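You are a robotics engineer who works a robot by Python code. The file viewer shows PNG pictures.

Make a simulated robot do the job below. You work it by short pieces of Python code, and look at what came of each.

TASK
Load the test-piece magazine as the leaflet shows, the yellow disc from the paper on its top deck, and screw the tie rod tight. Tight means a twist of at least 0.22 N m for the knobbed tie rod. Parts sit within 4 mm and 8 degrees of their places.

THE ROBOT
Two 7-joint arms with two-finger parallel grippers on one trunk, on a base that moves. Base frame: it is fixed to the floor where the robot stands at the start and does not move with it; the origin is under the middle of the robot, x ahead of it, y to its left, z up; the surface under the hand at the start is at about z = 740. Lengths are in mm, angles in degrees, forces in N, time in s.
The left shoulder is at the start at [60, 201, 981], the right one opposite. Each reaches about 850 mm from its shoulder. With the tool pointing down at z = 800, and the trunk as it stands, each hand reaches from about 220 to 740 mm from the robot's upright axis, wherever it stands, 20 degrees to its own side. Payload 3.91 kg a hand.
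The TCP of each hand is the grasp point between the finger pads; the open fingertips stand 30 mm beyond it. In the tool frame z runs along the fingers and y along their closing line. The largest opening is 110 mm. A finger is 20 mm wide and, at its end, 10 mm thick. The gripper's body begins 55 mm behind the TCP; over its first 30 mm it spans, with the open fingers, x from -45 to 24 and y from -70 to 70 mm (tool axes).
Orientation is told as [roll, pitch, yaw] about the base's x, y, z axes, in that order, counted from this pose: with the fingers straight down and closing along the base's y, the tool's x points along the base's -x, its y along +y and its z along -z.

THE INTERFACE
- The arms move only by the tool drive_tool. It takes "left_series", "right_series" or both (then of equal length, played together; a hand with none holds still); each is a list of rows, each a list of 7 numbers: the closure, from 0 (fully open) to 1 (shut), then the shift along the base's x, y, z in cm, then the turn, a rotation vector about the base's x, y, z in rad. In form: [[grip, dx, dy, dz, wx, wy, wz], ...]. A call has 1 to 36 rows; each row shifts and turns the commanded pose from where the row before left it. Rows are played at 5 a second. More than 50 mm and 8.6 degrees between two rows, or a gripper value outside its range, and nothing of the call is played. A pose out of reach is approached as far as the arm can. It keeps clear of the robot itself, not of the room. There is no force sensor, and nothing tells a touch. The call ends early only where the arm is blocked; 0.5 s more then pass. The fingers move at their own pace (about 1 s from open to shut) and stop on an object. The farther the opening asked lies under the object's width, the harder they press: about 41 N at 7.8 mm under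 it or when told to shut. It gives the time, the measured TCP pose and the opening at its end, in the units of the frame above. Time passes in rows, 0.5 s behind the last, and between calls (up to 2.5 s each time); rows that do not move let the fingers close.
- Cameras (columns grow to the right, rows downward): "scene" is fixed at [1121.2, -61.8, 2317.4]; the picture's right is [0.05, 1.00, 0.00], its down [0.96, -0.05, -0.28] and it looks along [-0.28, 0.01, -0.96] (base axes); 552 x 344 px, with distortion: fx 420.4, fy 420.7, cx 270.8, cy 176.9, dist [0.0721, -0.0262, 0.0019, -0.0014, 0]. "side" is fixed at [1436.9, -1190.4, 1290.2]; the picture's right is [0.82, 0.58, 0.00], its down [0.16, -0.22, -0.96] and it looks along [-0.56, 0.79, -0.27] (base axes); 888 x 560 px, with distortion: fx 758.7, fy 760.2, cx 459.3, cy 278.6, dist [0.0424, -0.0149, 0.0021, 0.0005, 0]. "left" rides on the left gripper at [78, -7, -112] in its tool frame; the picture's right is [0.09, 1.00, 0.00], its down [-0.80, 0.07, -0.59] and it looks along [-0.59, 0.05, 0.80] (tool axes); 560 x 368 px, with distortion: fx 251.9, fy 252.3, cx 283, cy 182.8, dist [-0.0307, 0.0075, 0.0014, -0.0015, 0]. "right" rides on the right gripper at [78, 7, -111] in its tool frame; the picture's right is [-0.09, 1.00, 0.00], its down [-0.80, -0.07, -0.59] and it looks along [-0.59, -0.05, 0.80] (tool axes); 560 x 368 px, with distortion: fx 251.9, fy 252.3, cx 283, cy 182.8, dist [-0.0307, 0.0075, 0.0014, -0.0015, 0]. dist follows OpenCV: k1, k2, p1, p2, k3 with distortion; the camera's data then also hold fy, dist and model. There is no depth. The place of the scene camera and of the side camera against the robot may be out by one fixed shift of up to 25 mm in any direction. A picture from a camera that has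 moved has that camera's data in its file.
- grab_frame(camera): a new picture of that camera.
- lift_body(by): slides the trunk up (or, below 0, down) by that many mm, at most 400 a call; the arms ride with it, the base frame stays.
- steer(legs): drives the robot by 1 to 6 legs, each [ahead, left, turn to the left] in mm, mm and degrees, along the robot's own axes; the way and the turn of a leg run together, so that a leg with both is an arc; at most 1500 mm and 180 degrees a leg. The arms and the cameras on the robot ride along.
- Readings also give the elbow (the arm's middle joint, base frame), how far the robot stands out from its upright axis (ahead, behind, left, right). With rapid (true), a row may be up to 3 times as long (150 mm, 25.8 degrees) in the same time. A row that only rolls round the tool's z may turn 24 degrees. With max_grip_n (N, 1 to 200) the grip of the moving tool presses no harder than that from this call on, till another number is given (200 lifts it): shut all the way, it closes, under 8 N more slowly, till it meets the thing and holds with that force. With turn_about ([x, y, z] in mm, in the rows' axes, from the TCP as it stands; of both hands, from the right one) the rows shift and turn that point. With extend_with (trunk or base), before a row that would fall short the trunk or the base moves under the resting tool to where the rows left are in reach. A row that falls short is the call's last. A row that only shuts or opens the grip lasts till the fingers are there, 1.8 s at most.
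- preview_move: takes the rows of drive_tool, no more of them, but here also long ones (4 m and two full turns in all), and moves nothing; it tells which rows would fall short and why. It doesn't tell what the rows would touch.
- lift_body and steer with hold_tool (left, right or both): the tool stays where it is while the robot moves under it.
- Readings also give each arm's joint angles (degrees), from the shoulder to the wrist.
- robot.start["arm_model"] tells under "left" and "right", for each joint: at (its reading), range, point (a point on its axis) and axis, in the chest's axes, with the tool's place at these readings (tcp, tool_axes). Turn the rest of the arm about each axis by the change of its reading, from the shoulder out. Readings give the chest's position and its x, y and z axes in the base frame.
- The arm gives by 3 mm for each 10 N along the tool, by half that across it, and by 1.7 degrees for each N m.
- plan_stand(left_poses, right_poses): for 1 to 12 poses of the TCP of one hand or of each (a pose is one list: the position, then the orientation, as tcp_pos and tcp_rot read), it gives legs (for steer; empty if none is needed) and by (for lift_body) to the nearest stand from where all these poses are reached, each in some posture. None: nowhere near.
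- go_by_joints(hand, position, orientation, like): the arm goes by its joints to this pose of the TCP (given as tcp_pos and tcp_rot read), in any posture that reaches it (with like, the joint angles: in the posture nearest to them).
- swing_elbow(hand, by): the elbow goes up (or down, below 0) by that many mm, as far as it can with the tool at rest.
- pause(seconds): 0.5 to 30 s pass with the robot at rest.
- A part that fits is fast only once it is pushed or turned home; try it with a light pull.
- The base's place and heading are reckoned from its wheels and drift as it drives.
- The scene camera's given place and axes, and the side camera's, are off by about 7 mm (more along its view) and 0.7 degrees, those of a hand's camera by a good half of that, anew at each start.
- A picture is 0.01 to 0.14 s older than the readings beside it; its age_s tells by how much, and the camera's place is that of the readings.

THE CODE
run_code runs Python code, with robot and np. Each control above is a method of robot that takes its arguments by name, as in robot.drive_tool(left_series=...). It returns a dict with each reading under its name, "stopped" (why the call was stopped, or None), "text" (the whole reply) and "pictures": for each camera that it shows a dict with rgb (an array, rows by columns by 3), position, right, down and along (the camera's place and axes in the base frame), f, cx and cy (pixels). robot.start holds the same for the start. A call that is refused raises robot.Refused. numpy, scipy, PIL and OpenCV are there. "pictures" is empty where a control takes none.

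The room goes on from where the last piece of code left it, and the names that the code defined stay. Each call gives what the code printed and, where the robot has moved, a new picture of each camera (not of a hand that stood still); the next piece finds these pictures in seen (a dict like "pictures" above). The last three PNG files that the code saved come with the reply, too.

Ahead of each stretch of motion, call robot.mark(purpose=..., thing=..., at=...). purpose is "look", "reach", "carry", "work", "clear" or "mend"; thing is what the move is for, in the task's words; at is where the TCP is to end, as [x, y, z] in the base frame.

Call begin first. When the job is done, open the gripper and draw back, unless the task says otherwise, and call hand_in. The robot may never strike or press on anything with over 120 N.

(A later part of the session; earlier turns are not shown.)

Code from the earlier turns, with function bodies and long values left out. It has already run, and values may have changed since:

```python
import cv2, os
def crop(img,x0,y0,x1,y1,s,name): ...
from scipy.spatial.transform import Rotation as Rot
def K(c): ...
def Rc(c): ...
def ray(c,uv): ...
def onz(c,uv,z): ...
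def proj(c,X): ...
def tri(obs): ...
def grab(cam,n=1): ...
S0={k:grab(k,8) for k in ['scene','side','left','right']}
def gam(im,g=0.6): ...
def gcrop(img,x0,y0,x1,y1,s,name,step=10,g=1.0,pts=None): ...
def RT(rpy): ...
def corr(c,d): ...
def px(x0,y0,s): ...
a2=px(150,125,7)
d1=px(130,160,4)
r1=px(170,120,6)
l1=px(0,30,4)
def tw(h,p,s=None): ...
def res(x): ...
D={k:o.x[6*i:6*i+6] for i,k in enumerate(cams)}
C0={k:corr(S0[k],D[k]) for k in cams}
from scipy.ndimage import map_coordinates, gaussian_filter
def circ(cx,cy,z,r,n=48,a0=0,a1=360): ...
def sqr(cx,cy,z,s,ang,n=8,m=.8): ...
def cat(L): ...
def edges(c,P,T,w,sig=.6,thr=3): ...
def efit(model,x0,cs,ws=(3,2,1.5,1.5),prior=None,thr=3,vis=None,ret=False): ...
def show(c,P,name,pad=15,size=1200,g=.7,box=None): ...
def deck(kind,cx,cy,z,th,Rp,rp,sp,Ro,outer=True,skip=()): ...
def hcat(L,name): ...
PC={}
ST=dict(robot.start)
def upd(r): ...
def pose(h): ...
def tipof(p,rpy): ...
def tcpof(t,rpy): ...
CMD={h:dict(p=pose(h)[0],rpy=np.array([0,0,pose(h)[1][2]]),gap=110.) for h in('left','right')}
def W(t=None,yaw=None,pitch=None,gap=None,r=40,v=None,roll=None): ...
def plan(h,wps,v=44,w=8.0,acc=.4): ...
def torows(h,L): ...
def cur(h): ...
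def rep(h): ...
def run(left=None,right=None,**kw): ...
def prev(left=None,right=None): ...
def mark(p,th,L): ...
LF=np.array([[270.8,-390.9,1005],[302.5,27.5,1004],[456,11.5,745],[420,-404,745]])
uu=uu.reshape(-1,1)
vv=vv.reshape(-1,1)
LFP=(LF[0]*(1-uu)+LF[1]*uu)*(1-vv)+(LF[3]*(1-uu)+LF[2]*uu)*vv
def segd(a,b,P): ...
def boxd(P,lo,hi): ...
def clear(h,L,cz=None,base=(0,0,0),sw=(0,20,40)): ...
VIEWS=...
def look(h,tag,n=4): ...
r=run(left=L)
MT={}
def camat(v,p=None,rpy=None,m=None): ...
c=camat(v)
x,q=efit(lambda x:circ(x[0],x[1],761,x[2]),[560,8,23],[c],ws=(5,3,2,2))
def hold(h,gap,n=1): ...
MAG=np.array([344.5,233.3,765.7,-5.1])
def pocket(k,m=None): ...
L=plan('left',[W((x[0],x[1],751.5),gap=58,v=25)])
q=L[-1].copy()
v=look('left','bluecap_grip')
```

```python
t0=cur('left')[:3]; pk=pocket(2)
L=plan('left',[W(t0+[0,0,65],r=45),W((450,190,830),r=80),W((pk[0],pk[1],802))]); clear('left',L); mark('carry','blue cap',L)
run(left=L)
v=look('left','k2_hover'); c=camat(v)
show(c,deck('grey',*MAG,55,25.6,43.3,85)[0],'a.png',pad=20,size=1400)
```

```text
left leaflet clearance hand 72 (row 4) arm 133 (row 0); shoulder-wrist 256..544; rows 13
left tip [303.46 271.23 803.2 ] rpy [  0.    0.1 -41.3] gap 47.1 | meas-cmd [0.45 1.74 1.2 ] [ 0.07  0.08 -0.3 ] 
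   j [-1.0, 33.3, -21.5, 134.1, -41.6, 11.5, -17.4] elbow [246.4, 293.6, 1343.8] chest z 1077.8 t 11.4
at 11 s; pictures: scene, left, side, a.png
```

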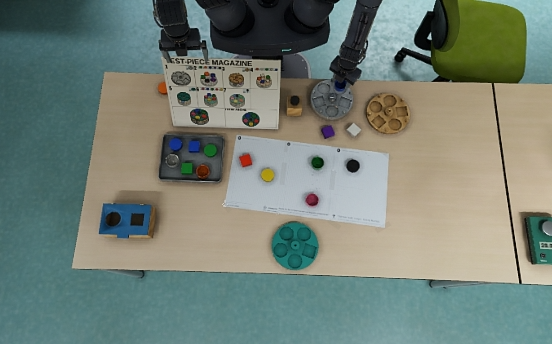

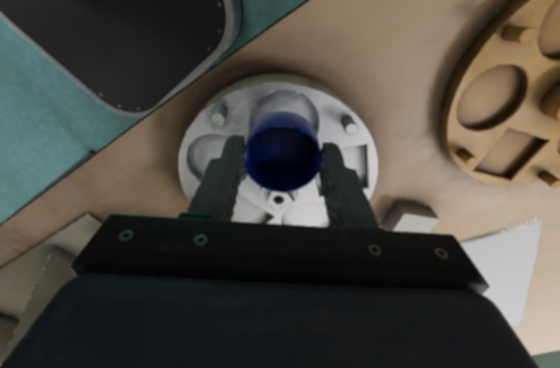

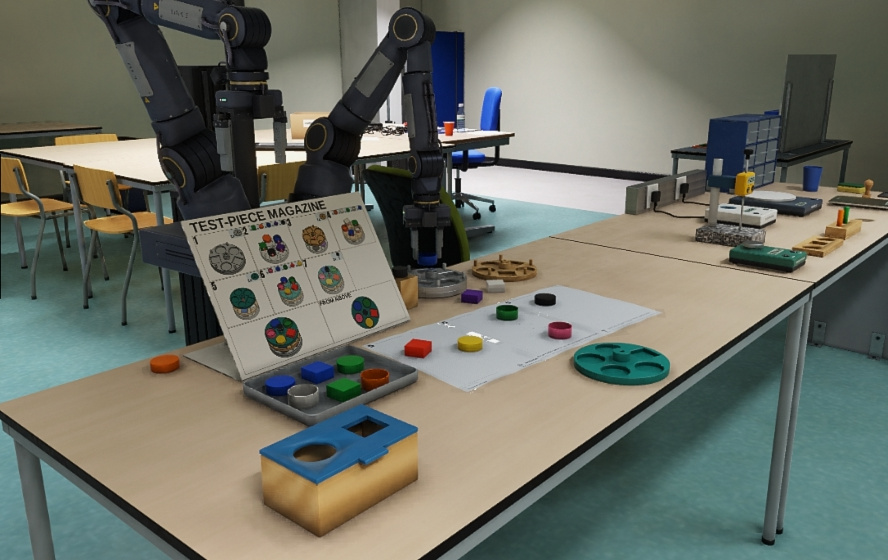

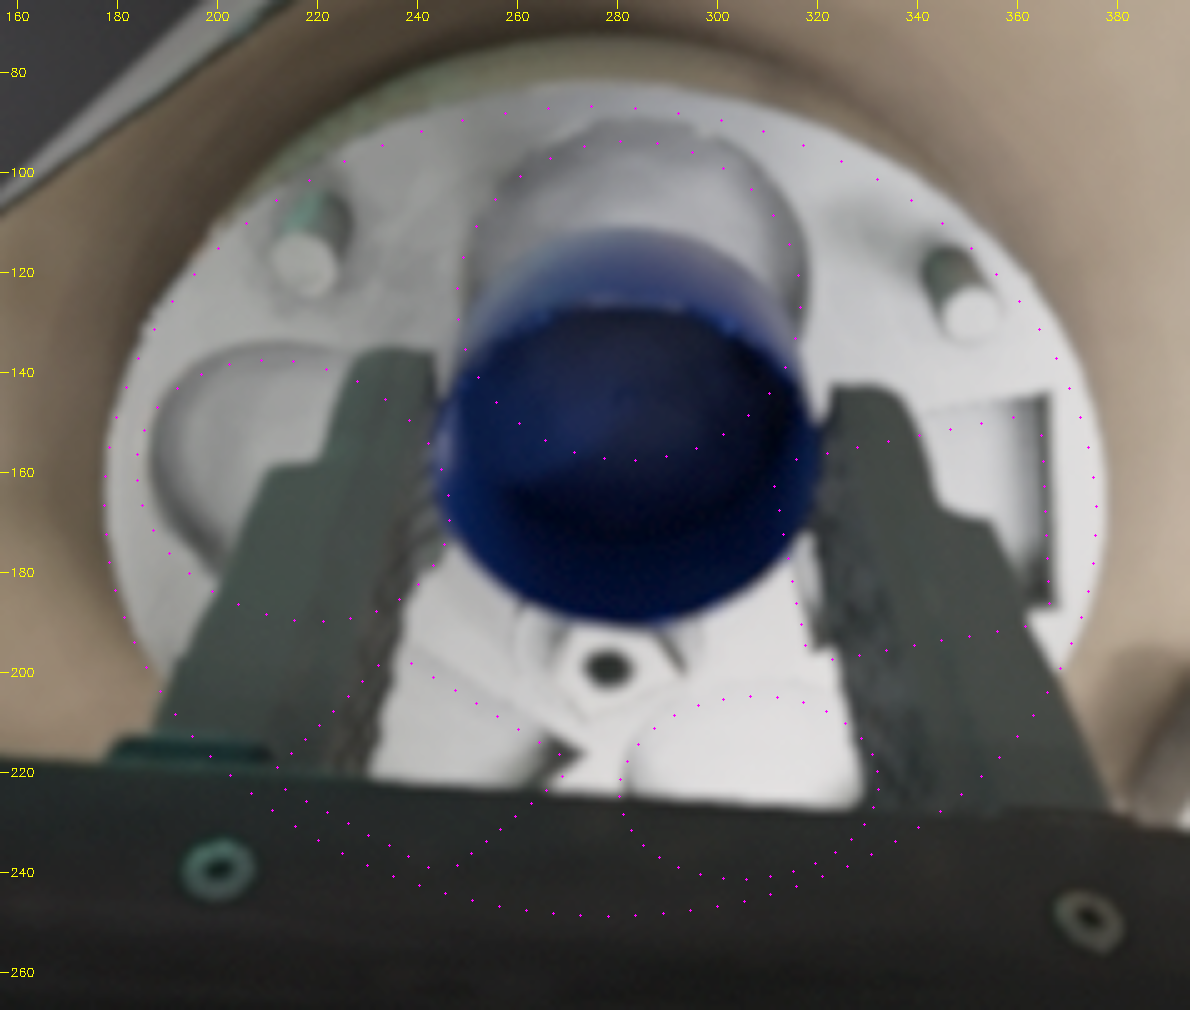

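```python
BODY={'left':[(0,368),(0,330),(60,262),(85,232),(106,211),(480,232),(492,290),(560,360),(560,368)],'right':[(20,368),(58,300),(92,244),(490,222),(512,250),(530,300),(560,335),(560,368)]}
def toolcam(v):
    c=dict(v['c']); m=MT[v['h']]; c['position']=m['p']; c['right'],c['down'],c['along']=m['R']; return c
def hull(mask,c,P): cv2.fillConvexPoly(mask,cv2.convexHull(np.round(proj(c,P)).astype(np.int32)),1)
def boxp(xs,ys,zs): return np.array([[x,y,z] for x in xs for y in ys for z in zs],float)
def gmask(v,held=None,dil=2):
    c=toolcam(v); m=np.zeros((368,560),np.uint8); cv2.fillPoly(m,[np.array(BODY[v['h']],np.int32)],1); g=v['gap']/2
    for s in(-1,1):
        hull(m,c,boxp((-10,10),(s*g,s*(g+10.5)),(0,30))); hull(m,c,boxp((-11,11),(s*g,s*(g+17)),(-50,7)))
    if held is not None: hull(m,c,held)
    return cv2.dilate(m,np.ones((2*dil+1,2*dil+1),np.uint8))>0
def showm(c,P,name,**k):
    u=np.round(proj(c,P)).astype(int); ok=(u[:,0]>=0)&(u[:,0]<560)&(u[:,1]>=0)&(u[:,1]<368)
    if 'mask' in c: ok[ok]&=~c['mask'][u[ok,1],u[ok,0]]
    return show(c,P[ok],name,**k)
# held cap in the tool frame
ct=toolcam(v); ct['mask']=gmask(v,dil=0)
for zt in (19,20,21):
    xh,q=efit(lambda x:circ(x[0],x[1],zt,x[2],64),[0,0,23.4],[ct],ws=(1.5,1.2,1,1)); print('held',zt,xh,q)
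held=np.vstack([circ(0,0,20,24)[0],circ(0,0,41,24)[0]])
c=camat(v); c['mask']=gmask(v,held)
x,q=efit(lambda x:deck('grey',x[0],x[1],765.7,x[2],55,25.6,43.3,85),[342,236,-5],[c],ws=(4,3,2,1.5,1.5)); print(x,q)
x2,q=efit(lambda x:deck('grey',*x,55,25.6,43.3,85),[x[0],x[1],765.7,x[2]],[c],ws=(2,1.5,1.5)); print(x2,q)
x3,q=efit(lambda x:deck('grey',*x,85),list(x2)+[55,25.6,43.3],[c],ws=(2,1.5,1.5)); print(x3,q)
showm(c,deck('grey',*x3,85)[0],'a.png',size=1400)
show(ct,np.vstack([circ(xh[0],xh[1],20,23.5)[0],circ(xh[0],xh[1],41,23.5)[0]]),'b.png',size=900)
print((v['c']['position']-v['cmd']['p'])@RT(v['cmd']['rpy']))
```

```text
held 19 [-1.43 -0.4  24.33] (18, 0.3)
held 20 [ 0.48 -0.08 22.85] (39, 0.08)
held 21 [-0.09 -0.13 23.12] (41, 0.21)
[342.55 235.9   -5.43] (82, 0.23)
[342.62 235.9  765.51  -5.4 ] (87, 0.25)
[342.62 235.96 765.69  -5.11  54.14  26.14  44.47] (93, 0.23)
[  77.    -5.4 -113.9]
at 11 s; pictures: a.png, b.png
```

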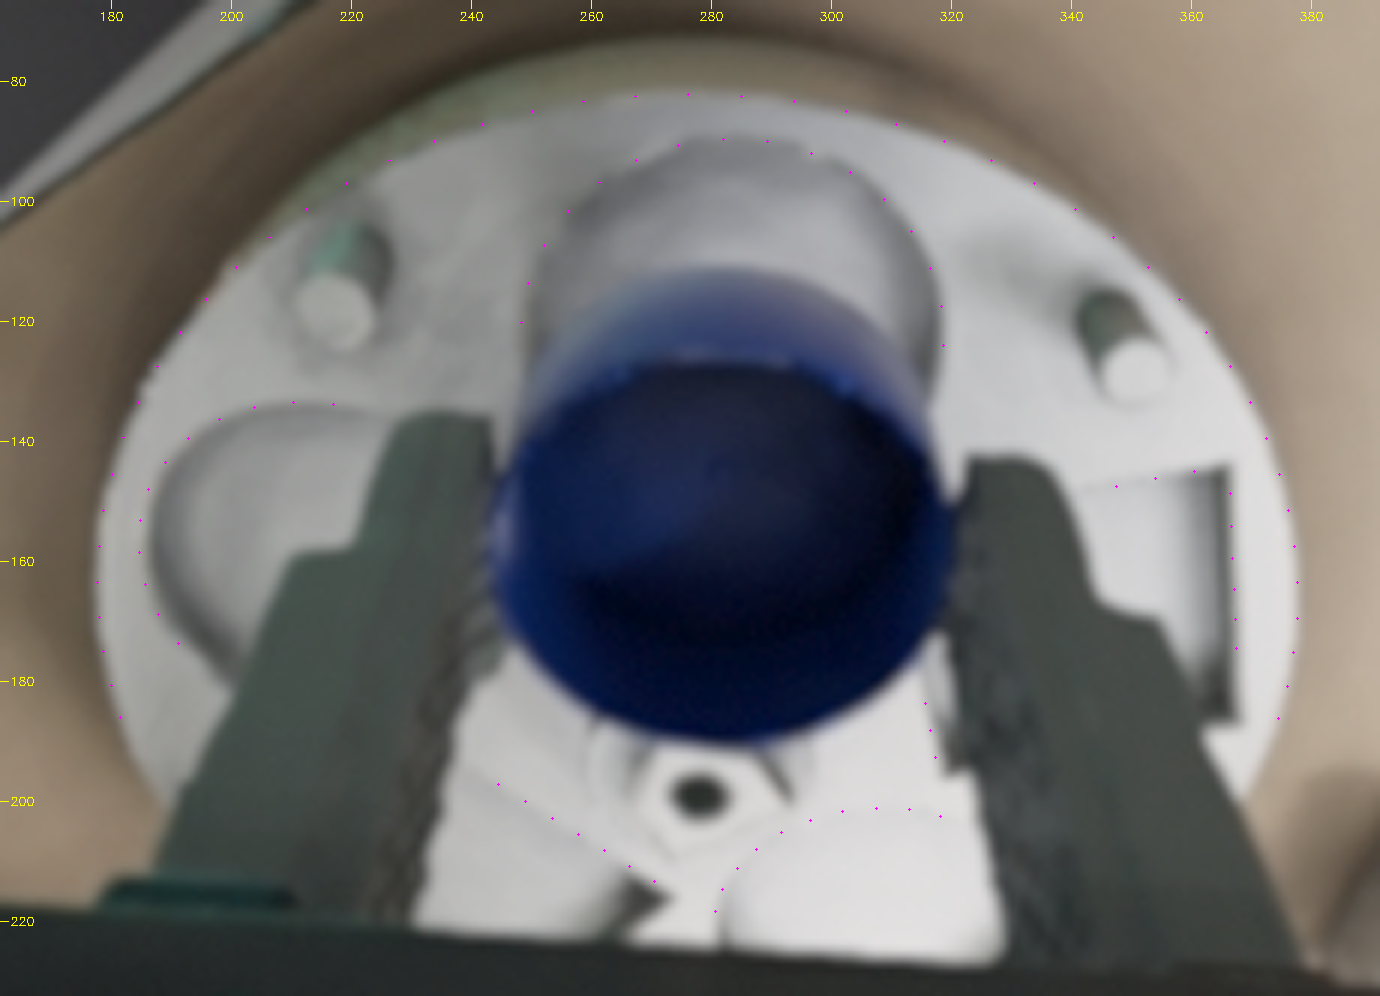

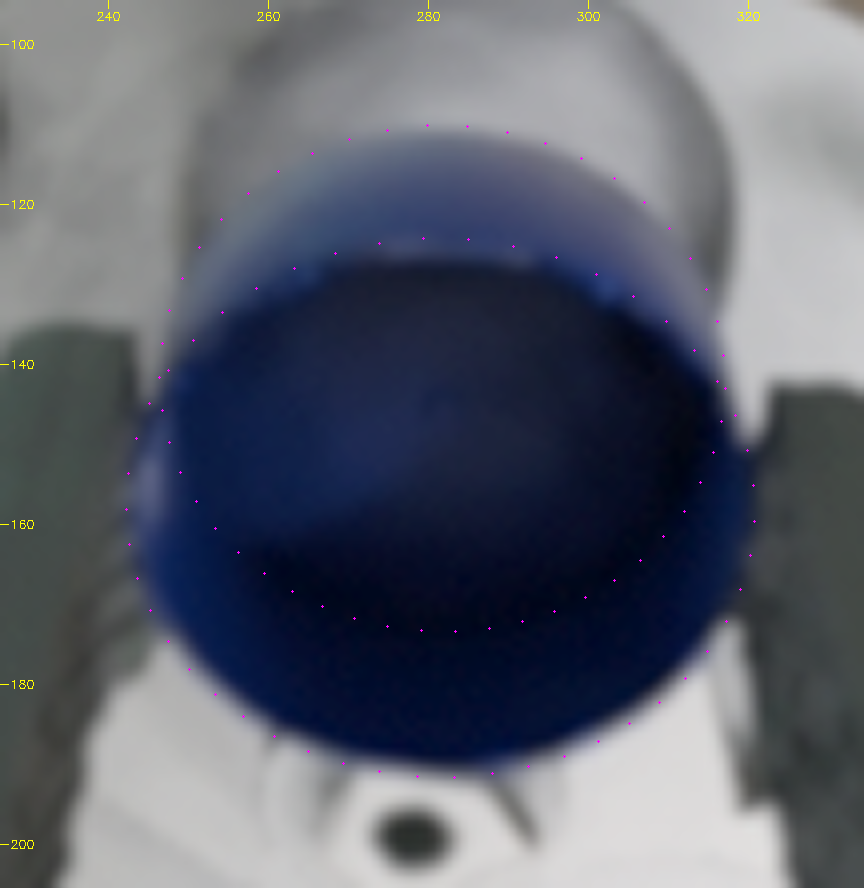

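```python
MAG=np.array([342.6,235.9,765.6,-5.3])
DIM=[54.5,25.8,43.8,85]
def pocket(k,m=None):
    m=MAG if m is None else m; a=np.radians(m[3]+72*k); return m[:2]+DIM[0]*np.array([np.cos(a),np.sin(a)])
pk=pocket(2); print(pk)
L=plan('left',[W((pk[0],pk[1],786),r=8,v=20),W((pk[0],pk[1],770.3),v=9)]); mark('carry','blue cap',L)
run(left=L)
v=look('left','k2_in'); c=camat(v); c['mask']=gmask(v,held)
x2,q=efit(lambda x:deck('grey',*x,*DIM),MAG,[c],ws=(3,2,1.5,1.5)); print(x2,q)
ct=toolcam(v); ct['mask']=gmask(v,dil=0)
xh,q=efit(lambda x:circ(x[0],x[1],20,x[2],64),[0,0,23.],[ct],ws=(1.5,1.2,1,1)); print('held',xh,q)
showm(c,deck('grey',*x2,*DIM)[0],'a.png',size=1400)
```

```text
[301.66 271.87]
left tip [300.49 273.23 772.2 ] rpy [ -0.1   0.2 -41.3] gap 47.1 | meas-cmd [-1.06  1.33  1.9 ] [ 0.06  0.22 -0.3 ] 
   j [-2.1, 41.3, -25.9, 133.1, -42.9, 3.5, -15.6] elbow [282.0, 281.0, 1318.2] chest z 1077.8 t 12.5
[343.28 236.39 764.36  -4.66] (66, 0.22)
held [ 0.09 -0.15 22.56] (41, 0.25)
at 13 s; pictures: scene, left, side, a.png
```

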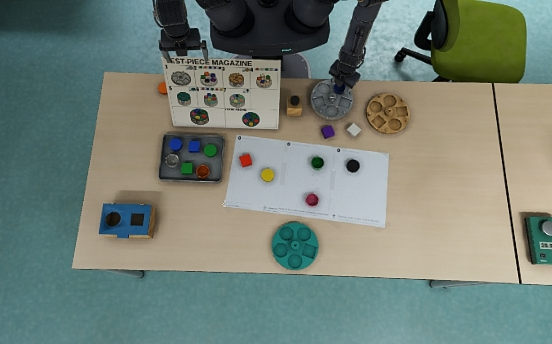

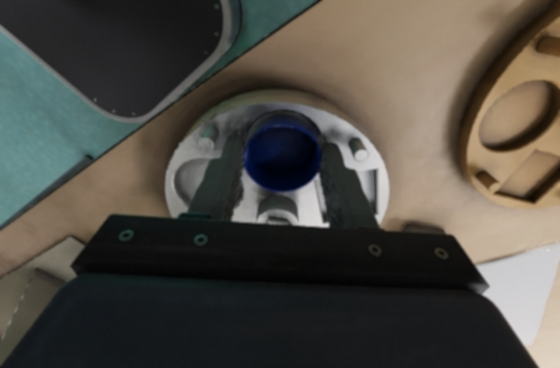

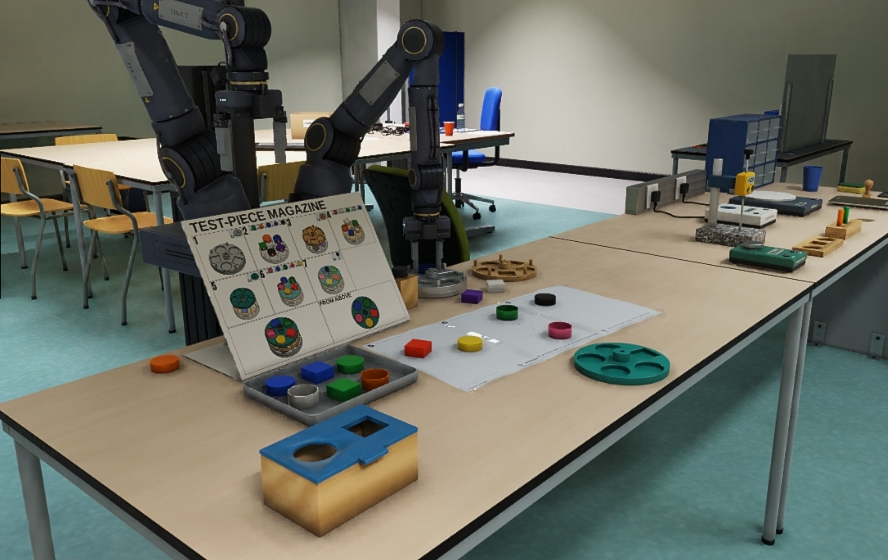

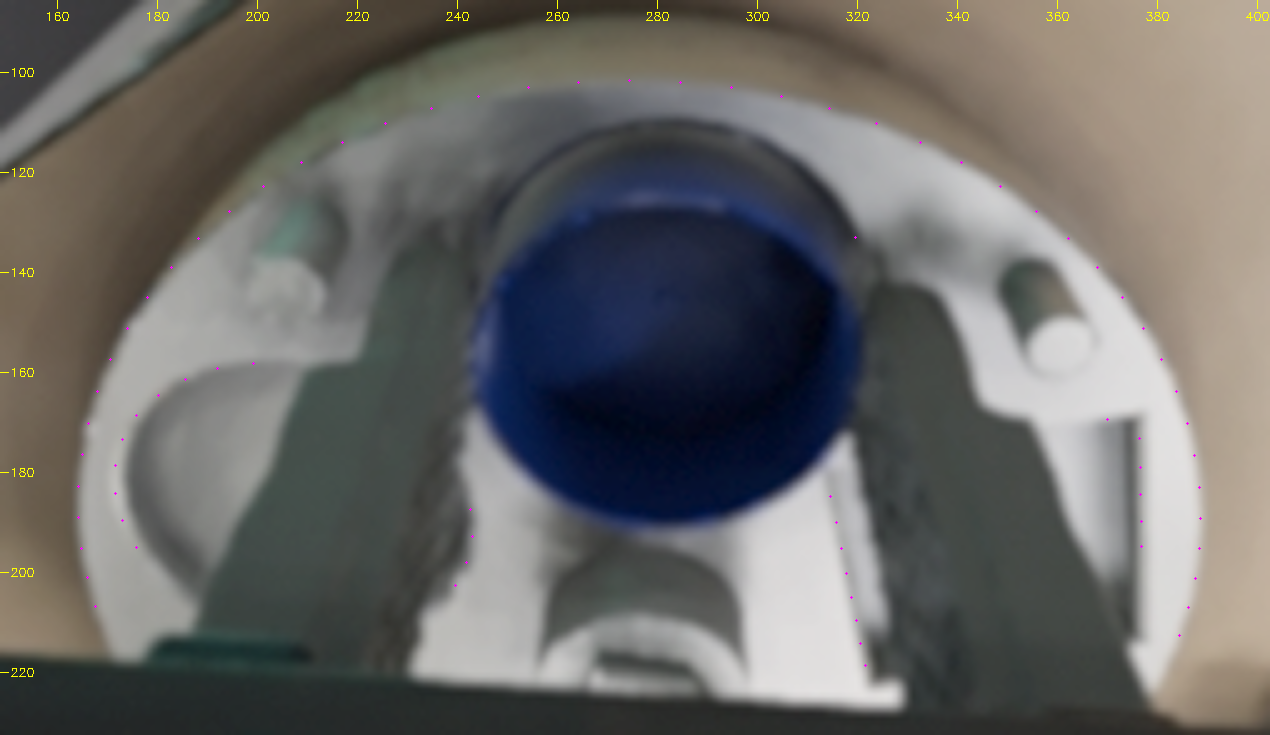

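```python
def release(h,gap,thing):
    robot.mark(purpose='clear',thing=thing,at=[round(float(x),1) for x in CMD[h]['p']])
    run(**{h:hold(h,gap)})
release('left',55,'blue cap')
t0=cur('left')[:3]; P=PC['purple']
L=plan('left',[W(t0+[0,0,55],r=28),W((P[0]-30,P[1]+8,825),yaw=12,r=40),W((P[0],P[1],788),yaw=P[4],gap=54)]); mark('reach','purple square',L)
run(left=L)
v=look('left','purple_hover'); c=camat(v); c['mask']=gmask(v)
x,q=efit(lambda x:sqr(x[0],x[1],760.3,x[3],x[2],12),[P[0],P[1],P[4],40],[c],ws=(5,3,2,1.5)); print(x,q)
showm(c,sqr(x[0],x[1],760.3,x[3],x[2])[0],'a.png',pad=50,size=900)
show(c,deck('grey',*MAG,*DIM)[0],'b.png')
```

```text
left tip [299.99 273.33 771.9 ] rpy [ -0.1   0.2 -41.3] gap 55.4 | meas-cmd [-1.56  1.43  1.6 ] [ 0.06  0.22 -0.3 ] 
   j [-2.2, 41.4, -26.0, 133.1, -42.9, 3.4, -15.6] elbow [284.0, 279.2, 1319.3] chest z 1077.8 t 13.9
left tip [480.93 207.8  788.2 ] rpy [-0.2  0.  16.4] gap 54.7 | meas-cmd [0.24 1.56 0.2 ] [-0.19 -0.06 -0.28] 
   j [-10.3, 51.5, -19.1, 99.0, -9.9, 30.6, 23.2] elbow [320.6, 228.9, 1292.3] chest z 1077.8 t 16.9
[479.12 207.23  17.15  39.8 ] (36, 0.14)
at 17 s; pictures: scene, left, side, a.png, b.png
```

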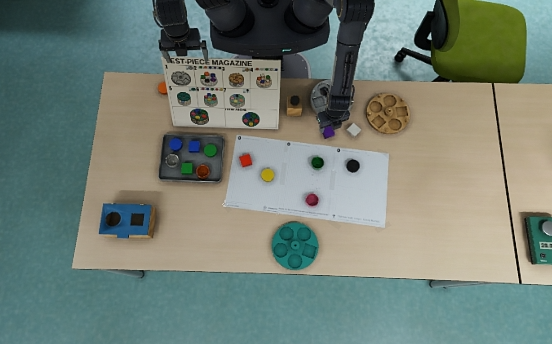

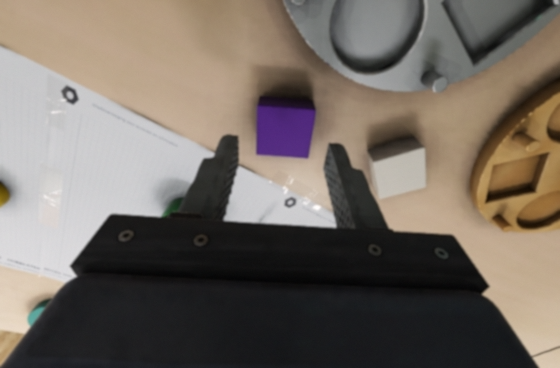

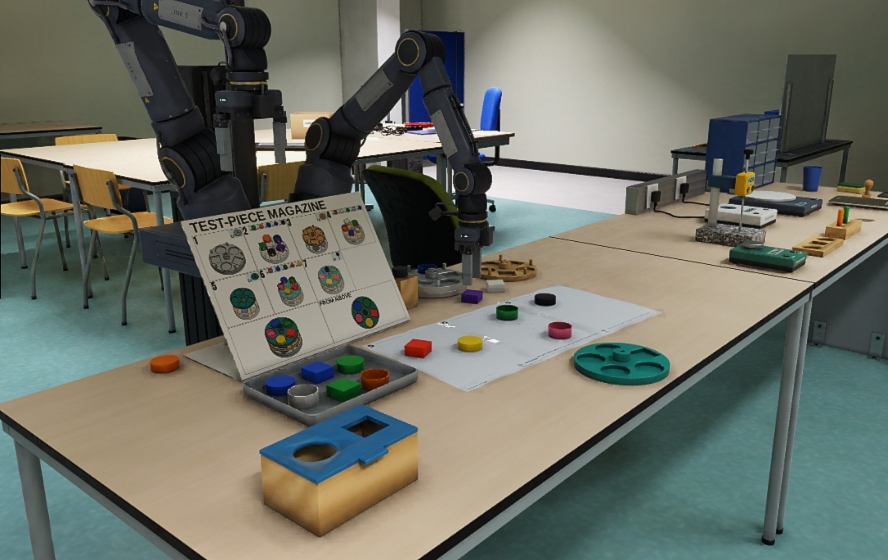

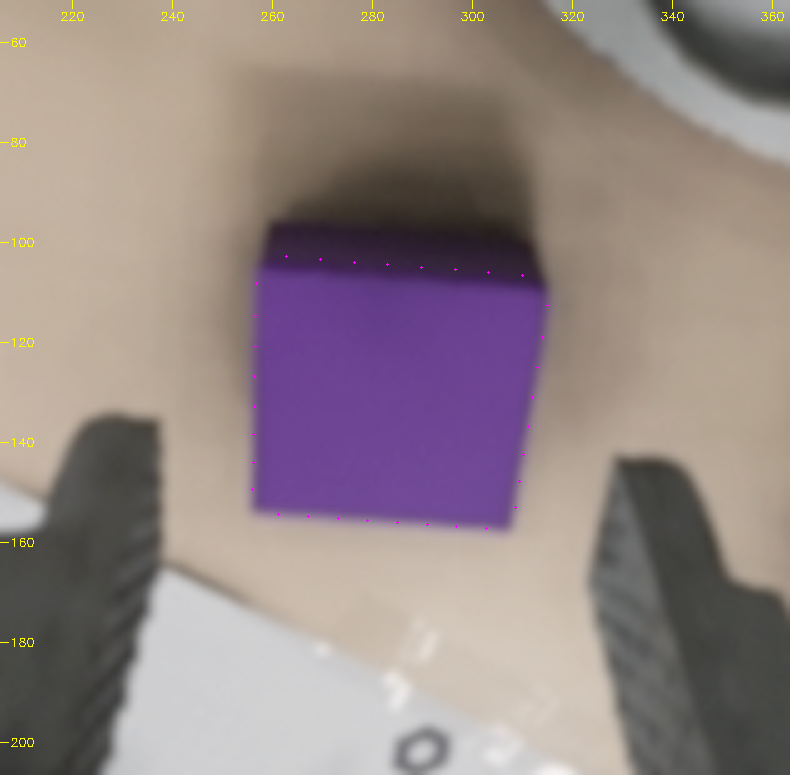

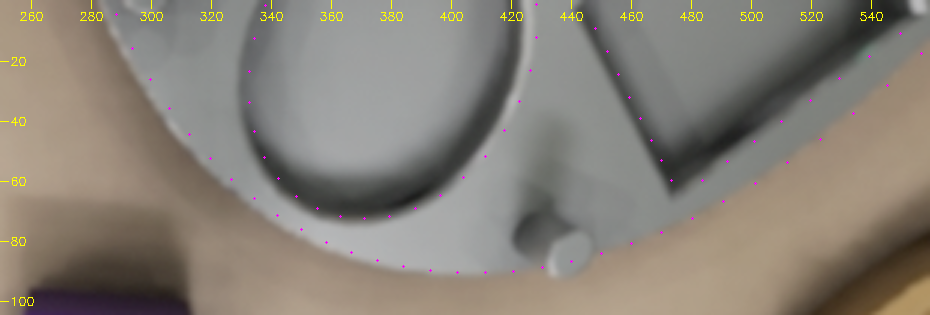

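```python
def edges(c,P,T,w,sig=.6,thr=3):
    if '_g' not in c: c['_g']=[gaussian_filter(c['rgb'][...,i].astype(float),sig) for i in range(3)]
    u=proj(c,P); t=proj(c,P+T*.2)-u; t/=np.linalg.norm(t,axis=1)[:,None]+1e-9; nn=np.c_[t[:,1],-t[:,0]]
    s=np.arange(-w-1.5,w+1.51,.25); Q=u[:,None]+s[None,:,None]*nn[:,None]
    Vs=np.stack([sum(map_coordinates(f,[Q[...,1]+o*t[:,1:2],Q[...,0]+o*t[:,0:1]],order=1,mode='nearest') for o in(-1,0,1))/3 for f in c['_g']],-1)
    G=np.linalg.norm(Vs[:,4:]-Vs[:,:-4],axis=-1); ss=s[2:-2]
    off=np.zeros(len(u)); ok=np.zeros(len(u),bool)
    for k in range(len(u)):
        g=G[k]; pk=np.where((g[1:-1]>=g[:-2])&(g[1:-1]>g[2:])&(abs(ss[1:-1])<=w)&(g[1:-1]>thr))[0]+1
        if not len(pk): continue
        j=pk[np.argmax(g[pk]*np.exp(-.5*(ss[pk]/w)**2))]; lo=max(0,j-4);hi=min(len(ss),j+5); gg=np.clip(g[lo:hi]-.75*g[j],0,None)
        off[k]=(gg*ss[lo:hi]).sum()/gg.sum(); ok[k]=True
    h,wd=c['rgb'].shape[:2]
    ok&=(u[:,0]>3)&(u[:,0]<wd-4)&(u[:,1]>3)&(u[:,1]<h-4)
    if 'mask' in c: ok&=~c['mask'][np.clip(u[:,1].round().astype(int),0,h-1),np.clip(u[:,0].round().astype(int),0,wd-1)]
    return u+off[:,None]*nn,nn,ok
for nm,z,i in(('near top',760.3,0),):
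    P_,T_=sqr(x[0],x[1],760.3,40,x[2],8); e,nn,ok=edges(c,P_,T_,4); Xw=onz(c,e,760.3); loc=(Xw[:,:2]-x[:2])@Rot.from_euler('z',x[2],degrees=True).as_matrix()[:2,:2]
    print(np.c_[loc,ok])
    P_,T_=sqr(x[0],x[1],740.5,40,x[2],8); e,nn,ok=edges(c,P_,T_,4); Xw=onz(c,e,740.5); loc=(Xw[:,:2]-x[:2])@Rot.from_euler('z',x[2],degrees=True).as_matrix()[:2,:2]
    print(np.c_[loc,ok][16:24])
xg,q=efit(lambda x:deck('grey',*x,*DIM),MAG,[c],ws=(5,3,2,1.5)); print(xg,q)
```

```text
[[ 20.11 -16.     1.  ]
 [ 20.02 -11.43   1.  ]
 [ 20.08  -6.86   1.  ]
 [ 20.07  -2.29   1.  ]
 [ 20.06   2.29   1.  ]
 [ 20.04   6.86   1.  ]
 [ 20.18  11.44   1.  ]
 [ 20.08  16.01   1.  ]
 [ 15.99  19.91   1.  ]
 [ 11.42  19.88   1.  ]
 [  6.85  19.92   1.  ]
 [  2.28  19.95   1.  ]
 [ -2.28  20.03   1.  ]
 [ -6.84  20.15   1.  ]
 [-11.41  20.2    1.  ]
 [-16.    20.05   1.  ]
 [-18.13  16.11   1.  ]
 [-18.26  11.51   1.  ]
 [-18.06   6.92   1.  ]
 [-18.25   2.31   1.  ]
 [-18.07  -2.29   1.  ]
 [-18.03  -6.89   1.  ]
 [-18.15 -11.48   1.  ]
 [-17.96 -16.09   1.  ]
 [-16.   -20.04   1.  ]
 [-11.42 -20.09   1.  ]
 [ -6.85 -20.15   1.  ]
 [ -2.28 -20.08   1.  ]
 [  2.29 -20.08   1.  ]
 [  6.86 -20.04   1.  ]
 [ 11.43 -20.1    1.  ]
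 [ 16.   -20.07   1.  ]]
[[-21.07  15.94   1.  ]
 [-21.34  11.38   1.  ]
 [-21.47   6.82   1.  ]
 [-20.48   2.28   1.  ]
 [-21.11  -2.28   1.  ]
 [-18.6   -6.88   1.  ]
 [-18.83 -11.46   1.  ]
 [-18.56 -16.06   1.  ]]
[343.78 233.92 765.41  -4.8 ] (64, 0.27)
at 17 s; pictures: none, as the robot has not moved
```

```python
def rect(cx,cy,z,a,b,ang,n=10,m=.8):
    P=[];T=[]
    for k in range(4):
        an=np.radians(ang+90*k); u=np.array([np.cos(an),np.sin(an),0]); w=np.array([-u[1],u[0],0]); s1,s2=(a,b) if k%2==0 else (b,a)
        for t in np.linspace(-m,m,n): P.append(np.array([cx,cy,z])+u*s1/2+w*t*s2/2); T.append(w)
    return np.array(P),np.array(T)
def vc(v,held=None):
    c=camat(v); c['mask']=gmask(v,held); return c
ims=[]
for n in('purple','white','red','greensq','bluesq'):
    P=PC[n]
    for vv_ in VIEWS:
        c=vc(vv_); u=proj(c,P[:3])[0]
        if not(20<u[0]<540 and 15<u[1]<215) or c['mask'][int(u[1]),int(u[0])] or (P[:3]-c['position'])@c['along']<50: continue
        z=760.5 if n in('purple','white','red') else 764.5
        x,q=efit(lambda x:rect(x[0],x[1],z,x[2],x[3],x[4]),[P[0],P[1],39,39,P[4]],[c],ws=(3,2,1.5,1.5),prior=[9,9,9,9,20]); print(n,vv_['h'],vv_['tag'],x,q)
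        ims.append(cv2.resize(show(c,rect(x[0],x[1],z,x[2],x[3],x[4])[0],None,pad=8,size=300),(260,260)))
hcat(ims[:6],'a.png'); hcat(ims[6:12],'b.png')
c=vc(VIEWS[-1]); gcrop(c['rgb'],240,70,450,215,7,'c.png',g=.6)
for vv_ in VIEWS:
  for nm,m,ks in(('grey',np.array([343.8,234,765.5,-5]),(1,4)),('wood',np.array([414,453.6,752,93.4]),(0,3))):
    for k in ks:
        c=vc(vv_); p=np.r_[pocket(k,m),m[2]]; u=proj(c,p)[0]
        if not(20<u[0]<540 and 15<u[1]<215) or c['mask'][int(u[1]),int(u[0])] or (p-c['position'])@c['along']<50: continue
        x,q=efit(lambda x:rect(x[0],x[1],m[2],x[2],x[3],x[4]),[p[0],p[1],43,43,m[3]+72*k],[c],ws=(3,2,1.5,1.5),prior=[9,9,9,9,20]); print(nm,k,vv_['tag'],x,q)
```

```text
purple left start [480.75 206.09  38.71  40.3   16.61] (44, 0.05)
purple left up [481.44 206.35  39.02  40.39  16.65] (45, 0.04)
purple right up [481.64 209.17  38.94  40.33  17.43] (44, 0.06)
purple left purple_hover [479.98 207.45  38.17  40.06  17.11] (45, 0.06)
white left start [479.76 307.32  40.75  39.7   41.86] (45, 0.05)
white left up [480.57 307.69  41.01  40.14  41.91] (45, 0.07)
white left purple_hover [479.01 308.    40.12  39.34  41.65] (36, 0.06)
red right start [ 583.79 -125.61   38.7    39.85   15.79] (34, 0.1)
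red left up [ 583.75 -123.69   39.04   40.39   15.31] (33, 0.05)
red right up [ 584.89 -123.26   39.01   41.68   15.68] (36, 0.09)
greensq left start [ 607.26 -349.21   42.25   39.61   -2.43] (45, 0.07)
greensq right start [ 606.25 -349.15   41.3    39.62   -3.09] (45, 0.06)
greensq left up [ 608.17 -350.74   42.74   39.77   -3.31] (45, 0.08)
greensq right up [ 608.12 -348.8    41.88   40.09   -3.13] (45, 0.08)
bluesq left start [ 517.19 -321.19   40.47   39.88   -3.54] (45, 0.07)
bluesq right start [ 516.59 -321.36   39.8    39.45   -4.81] (45, 0.05)
bluesq left up [ 517.77 -322.43   40.52   39.98   -3.57] (45, 0.05)
bluesq right up [ 518.03 -321.03   40.93   39.81   -4.43] (45, 0.06)
grey 1 start [365.89 283.1   43.6   43.04  66.91] (40, 0.09)
wood 3 start [448.95 410.33  42.75  42.83 309.17] (45, 0.08)
grey 1 up [366.33 283.55  44.45  43.31  67.26] (39, 0.12)
wood 3 up [449.56 411.26  43.25  43.42 309.23] (45, 0.06)
wood 3 k2_hover [446.18 411.73  40.17  43.09 309.97] (41, 0.09)
wood 3 k2_in [447.69 408.84  48.22  42.85 310.99] (34, 0.22)
wood 3 purple_hover [448.33 411.41  42.55  43.49 309.46] (45, 0.09)
at 17 s; pictures: a.png, b.png, c.png
```

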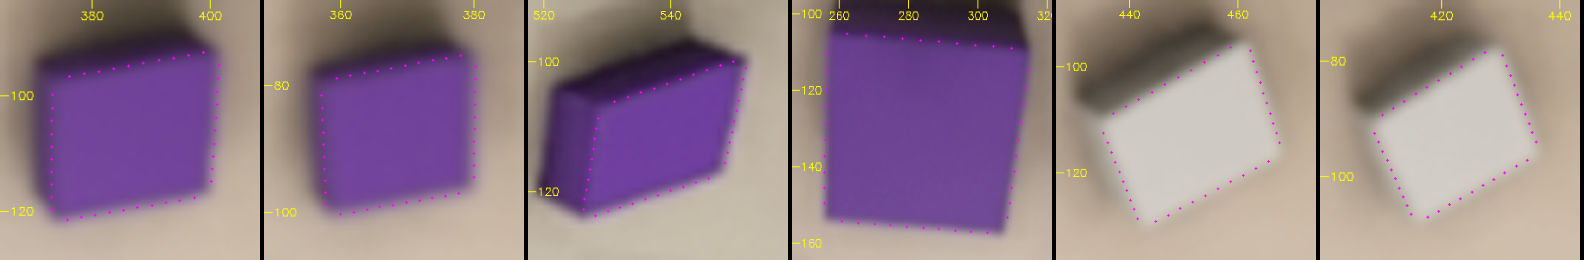

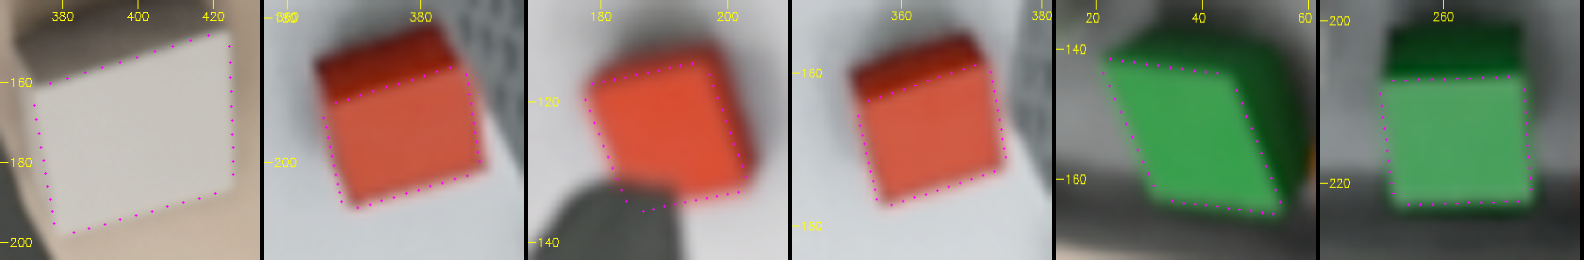

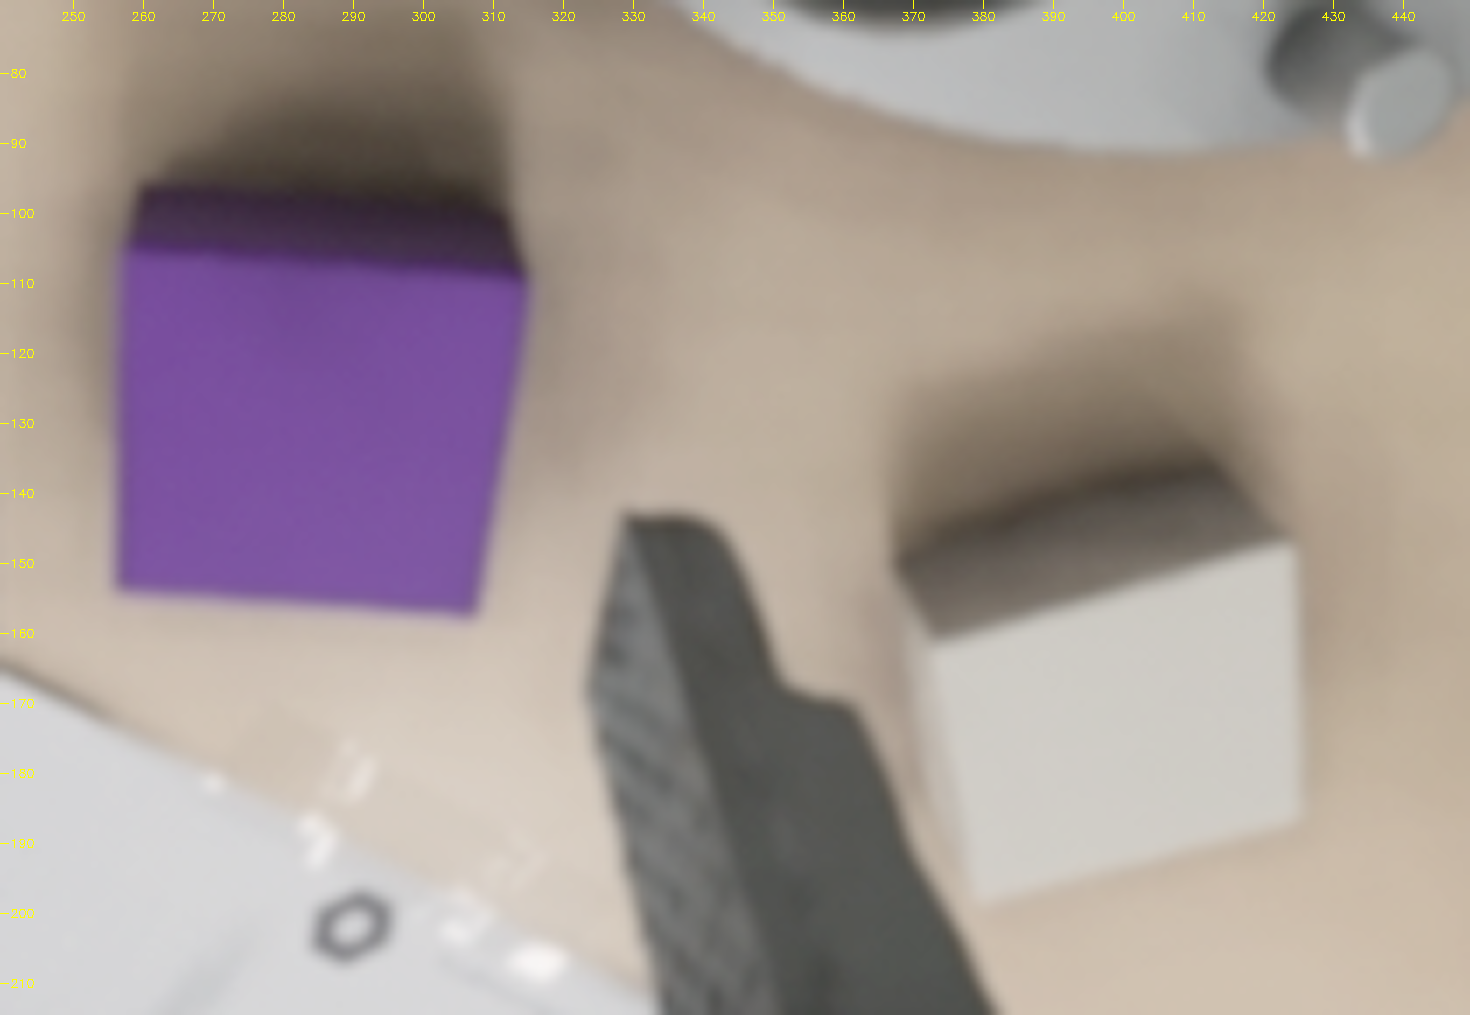

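```python
def grasp(h,t,thing,yaw=None,gap=None,f=15):
    L=plan(h,[W(t,yaw=yaw,gap=gap,v=25)]); mark('reach',thing,L); q=L[-1].copy(); q[6]=0
    run(**{h:L+[q]},max_grip_n=f)
def heldfit(v,kind,zt,x0=None,ws=(3,2,1.5,1.2)):
    ct=toolcam(v); ct['mask']=gmask(v,dil=0)
    if kind=='s':
        m=lambda x:rect(x[0],x[1],zt,x[2],x[3],x[4],12); x0=x0 or [0,0,40,v['gap'],0]; pr=[9,.8,3,1,2]
    else:
        m=lambda x:circ(x[0],x[1],zt,x[2],64); x0=x0 or [0,0,v['gap']/2]; pr=[9,.8,1]
    x,q=efit(m,x0,[ct],ws=ws,prior=pr); print('held',x,q); return x,m(x)[0],ct
def heldpts(kind,xh,zt,H):
    if kind=='s': return boxp((xh[0]-xh[2]/2,xh[0]+xh[2]/2),(-20.5,20.5),(zt,zt+H))
    return np.vstack([circ(xh[0],xh[1],zt,xh[2]+.5)[0],circ(xh[0],xh[1],zt+H,xh[2]+.5)[0]])
def deckfit(v,kind,m,held=None,skip=(),ws=(5,3,2,1.5,1.5),occ=None):
    c=vc(v,held)
    if occ is not None:
        mk=c['mask'].astype(np.uint8)
        for P_ in occ: hull(mk,c,P_)
        c['mask']=mk>0
    x,q=efit(lambda x:deck(kind,*x,*DIM,skip=skip),m,[c],ws=ws,prior=[20,20,3,10]); print('deck',x,q); return x,c
def occl(m,filled,pins=True):
    O=[]
    for k in filled:
        p=pocket(k,m); O.append(np.vstack([circ(p[0],p[1],m[2],29)[0],circ(p[0],p[1],m[2]+14,28)[0]]))
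    O.append(np.vstack([circ(m[0],m[1],m[2],17)[0],circ(m[0],m[1],m[2]+17,17)[0]]))
    if pins:
        for k in range(5):
            a=np.radians(m[3]+36+72*k); p=m[:2]+77*np.array([np.cos(a),np.sin(a)]); O.append(np.vstack([circ(p[0],p[1],m[2],5.5)[0],circ(p[0],p[1],m[2]+17,5.5)[0]]))
    return O
DIM=[54.7,25.6,43.2,85]
grasp('left',(480,207.4,751),'purple square',yaw=17.1,gap=52)
MAG=np.array([343.5,234.5,765.5,-5.0]); pk=pocket(1); t0=cur('left')[:3]
L=plan('left',[W(t0+[0,0,65],r=35),W((pk[0]+12,pk[1]-8,816),yaw=62,r=15),W((pk[0],pk[1],800),yaw=67)]); mark('carry','purple square',L)
run(left=L)
v=look('left','k1_hover'); xh,Ph,ct=heldfit(v,'s',20.5); held=heldpts('s',xh,20.5,20)
xd,c=deckfit(v,'grey',MAG,held,occ=occl(MAG,[2]))
showm(c,deck('grey',*xd,*DIM)[0],'a.png',size=1400); show(ct,Ph,'b.png',size=700)
```

```text
left tip [478.6 208.6 752.9] rpy [ 0.   0.  16.9] gap 40.4 | meas-cmd [-1.4  1.2  1.9] [ 0.   0.  -0.2] 
   j [-8.7, 56.6, -18.9, 98.0, -9.6, 26.5, 23.6] elbow [339.3, 225.2, 1267.6] chest z 1077.8 t 19.6
left tip [364.08 286.59 801.8 ] rpy [ 0.2  0.1 66.5] gap 40.4 | meas-cmd [-0.67  1.75  1.8 ] [-0.01  0.22 -0.5 ] 
   j [-9.9, 40.1, -33.0, 121.5, 3.9, 17.8, 47.5] elbow [276.6, 253.6, 1333.8] chest z 1077.8 t 22.0
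held [-0.69  0.05 38.03 38.75  0.27] (33, 0.08)
deck [344.12 235.97 765.45  -4.82] (78, 0.31)
at 22 s; pictures: scene, left, side, a.png, b.png
```

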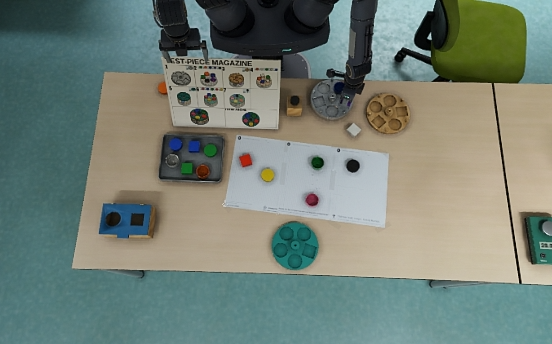

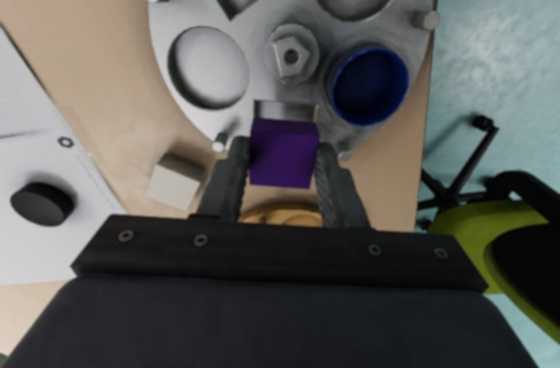

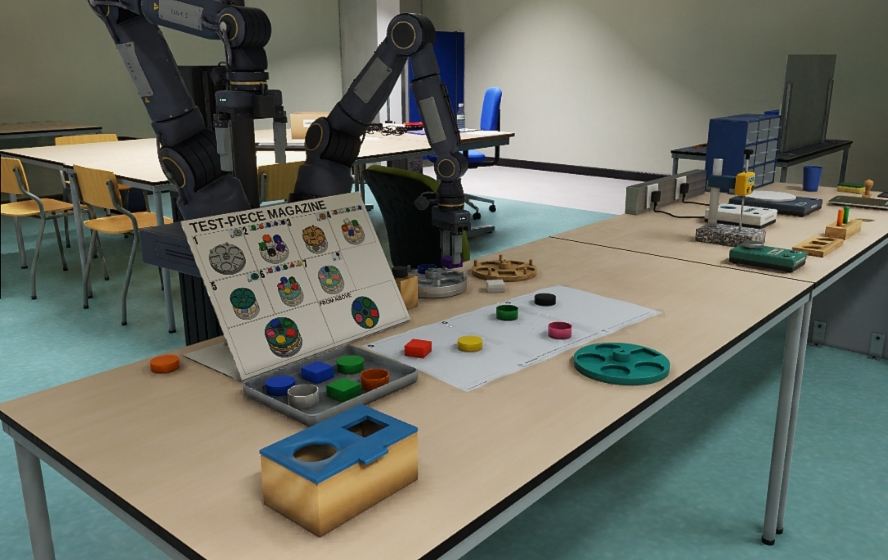

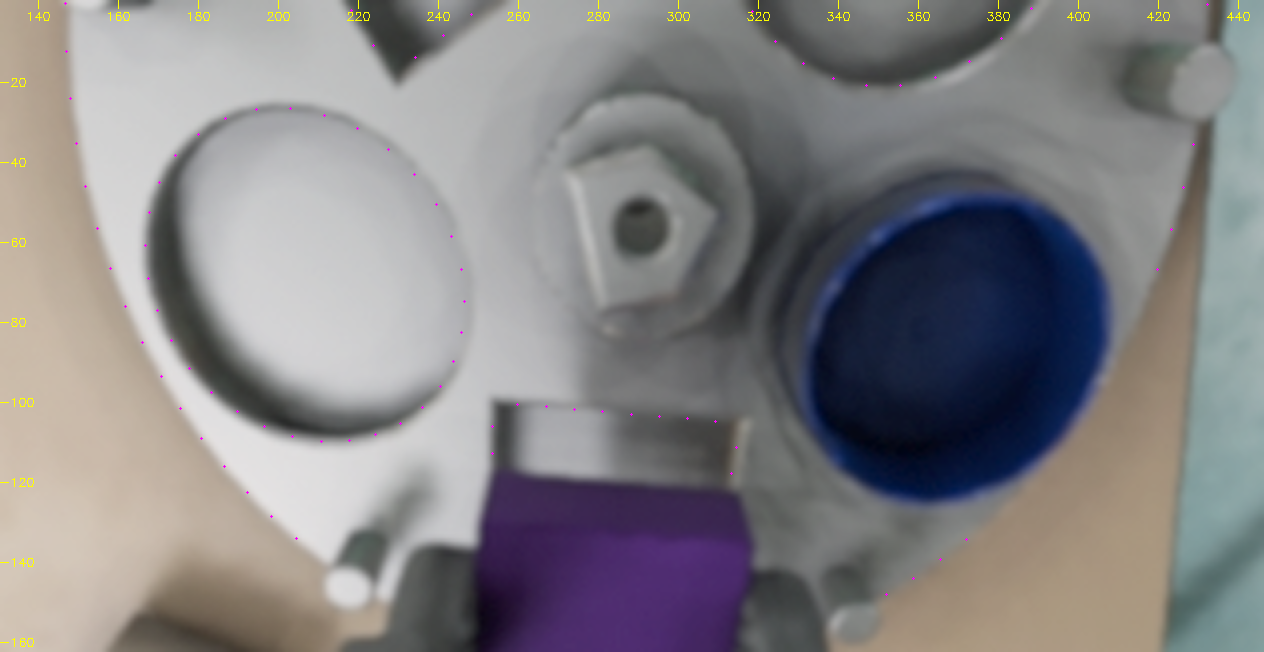

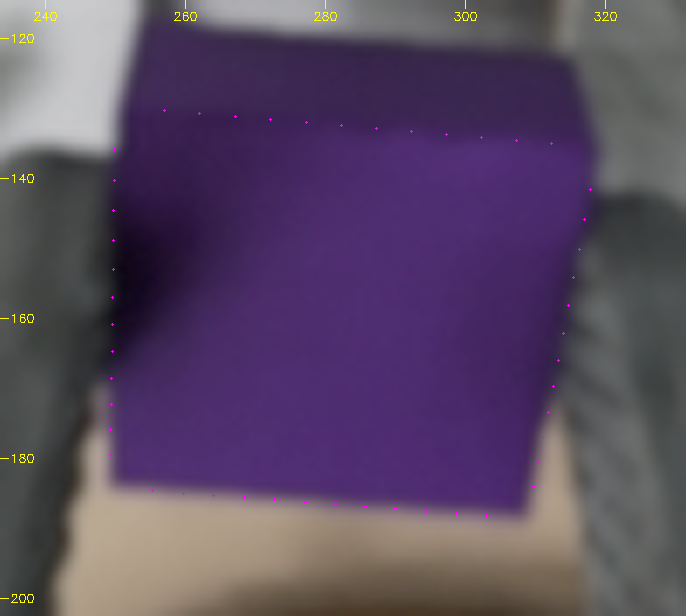

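```python
def place(h,k,xd,xh,zt,ztip,thing,square=False,dxy=(0,0)):
    rpy=CMD[h]['rpy'].copy()
    if square:
        a=xd[3]+72*k+xh[4]; rpy[2]=a+90*np.round((rpy[2]-a)/90)
    off=RT(rpy)@np.array([xh[0],xh[1],zt-30]); p=pocket(k,xd)-off[:2]+dxy; print('target',p,rpy)
    L=plan(h,[W((p[0],p[1],ztip+15),yaw=rpy[2],r=7,v=20),W((p[0],p[1],ztip),v=9)]); mark('carry',thing,L); run(**{h:L})
place('left',1,xd,xh,20.5,769.6,'purple square',square=True)
v=look('left','k1_in'); xh2,Ph,ct=heldfit(v,'s',20.5)
xd2,c=deckfit(v,'grey',xd,held,occ=occl(xd,[2]))
showm(c,deck('grey',*xd2,*DIM)[0],'a.png',size=1400,box=(130,0,440,200))
```

```text
target [365.12 285.73] [ 0.    0.   67.46]
left tip [364.38 286.39 770.9 ] rpy [ 0.2  0.1 67.1] gap 40.8 | meas-cmd [-0.62  0.67  1.3 ] [-0.01  0.22 -0.36] 
   j [-5.6, 44.9, -29.8, 120.5, 5.2, 13.3, 46.5] elbow [295.0, 260.5, 1309.4] chest z 1077.7 t 23.2
held [-0.76 -1.16 41.26 40.73 -2.81] (24, 0.07)
deck [344.59 236.48 763.87  -4.61] (67, 0.3)
at 23 s; pictures: scene, left, side, a.png
```

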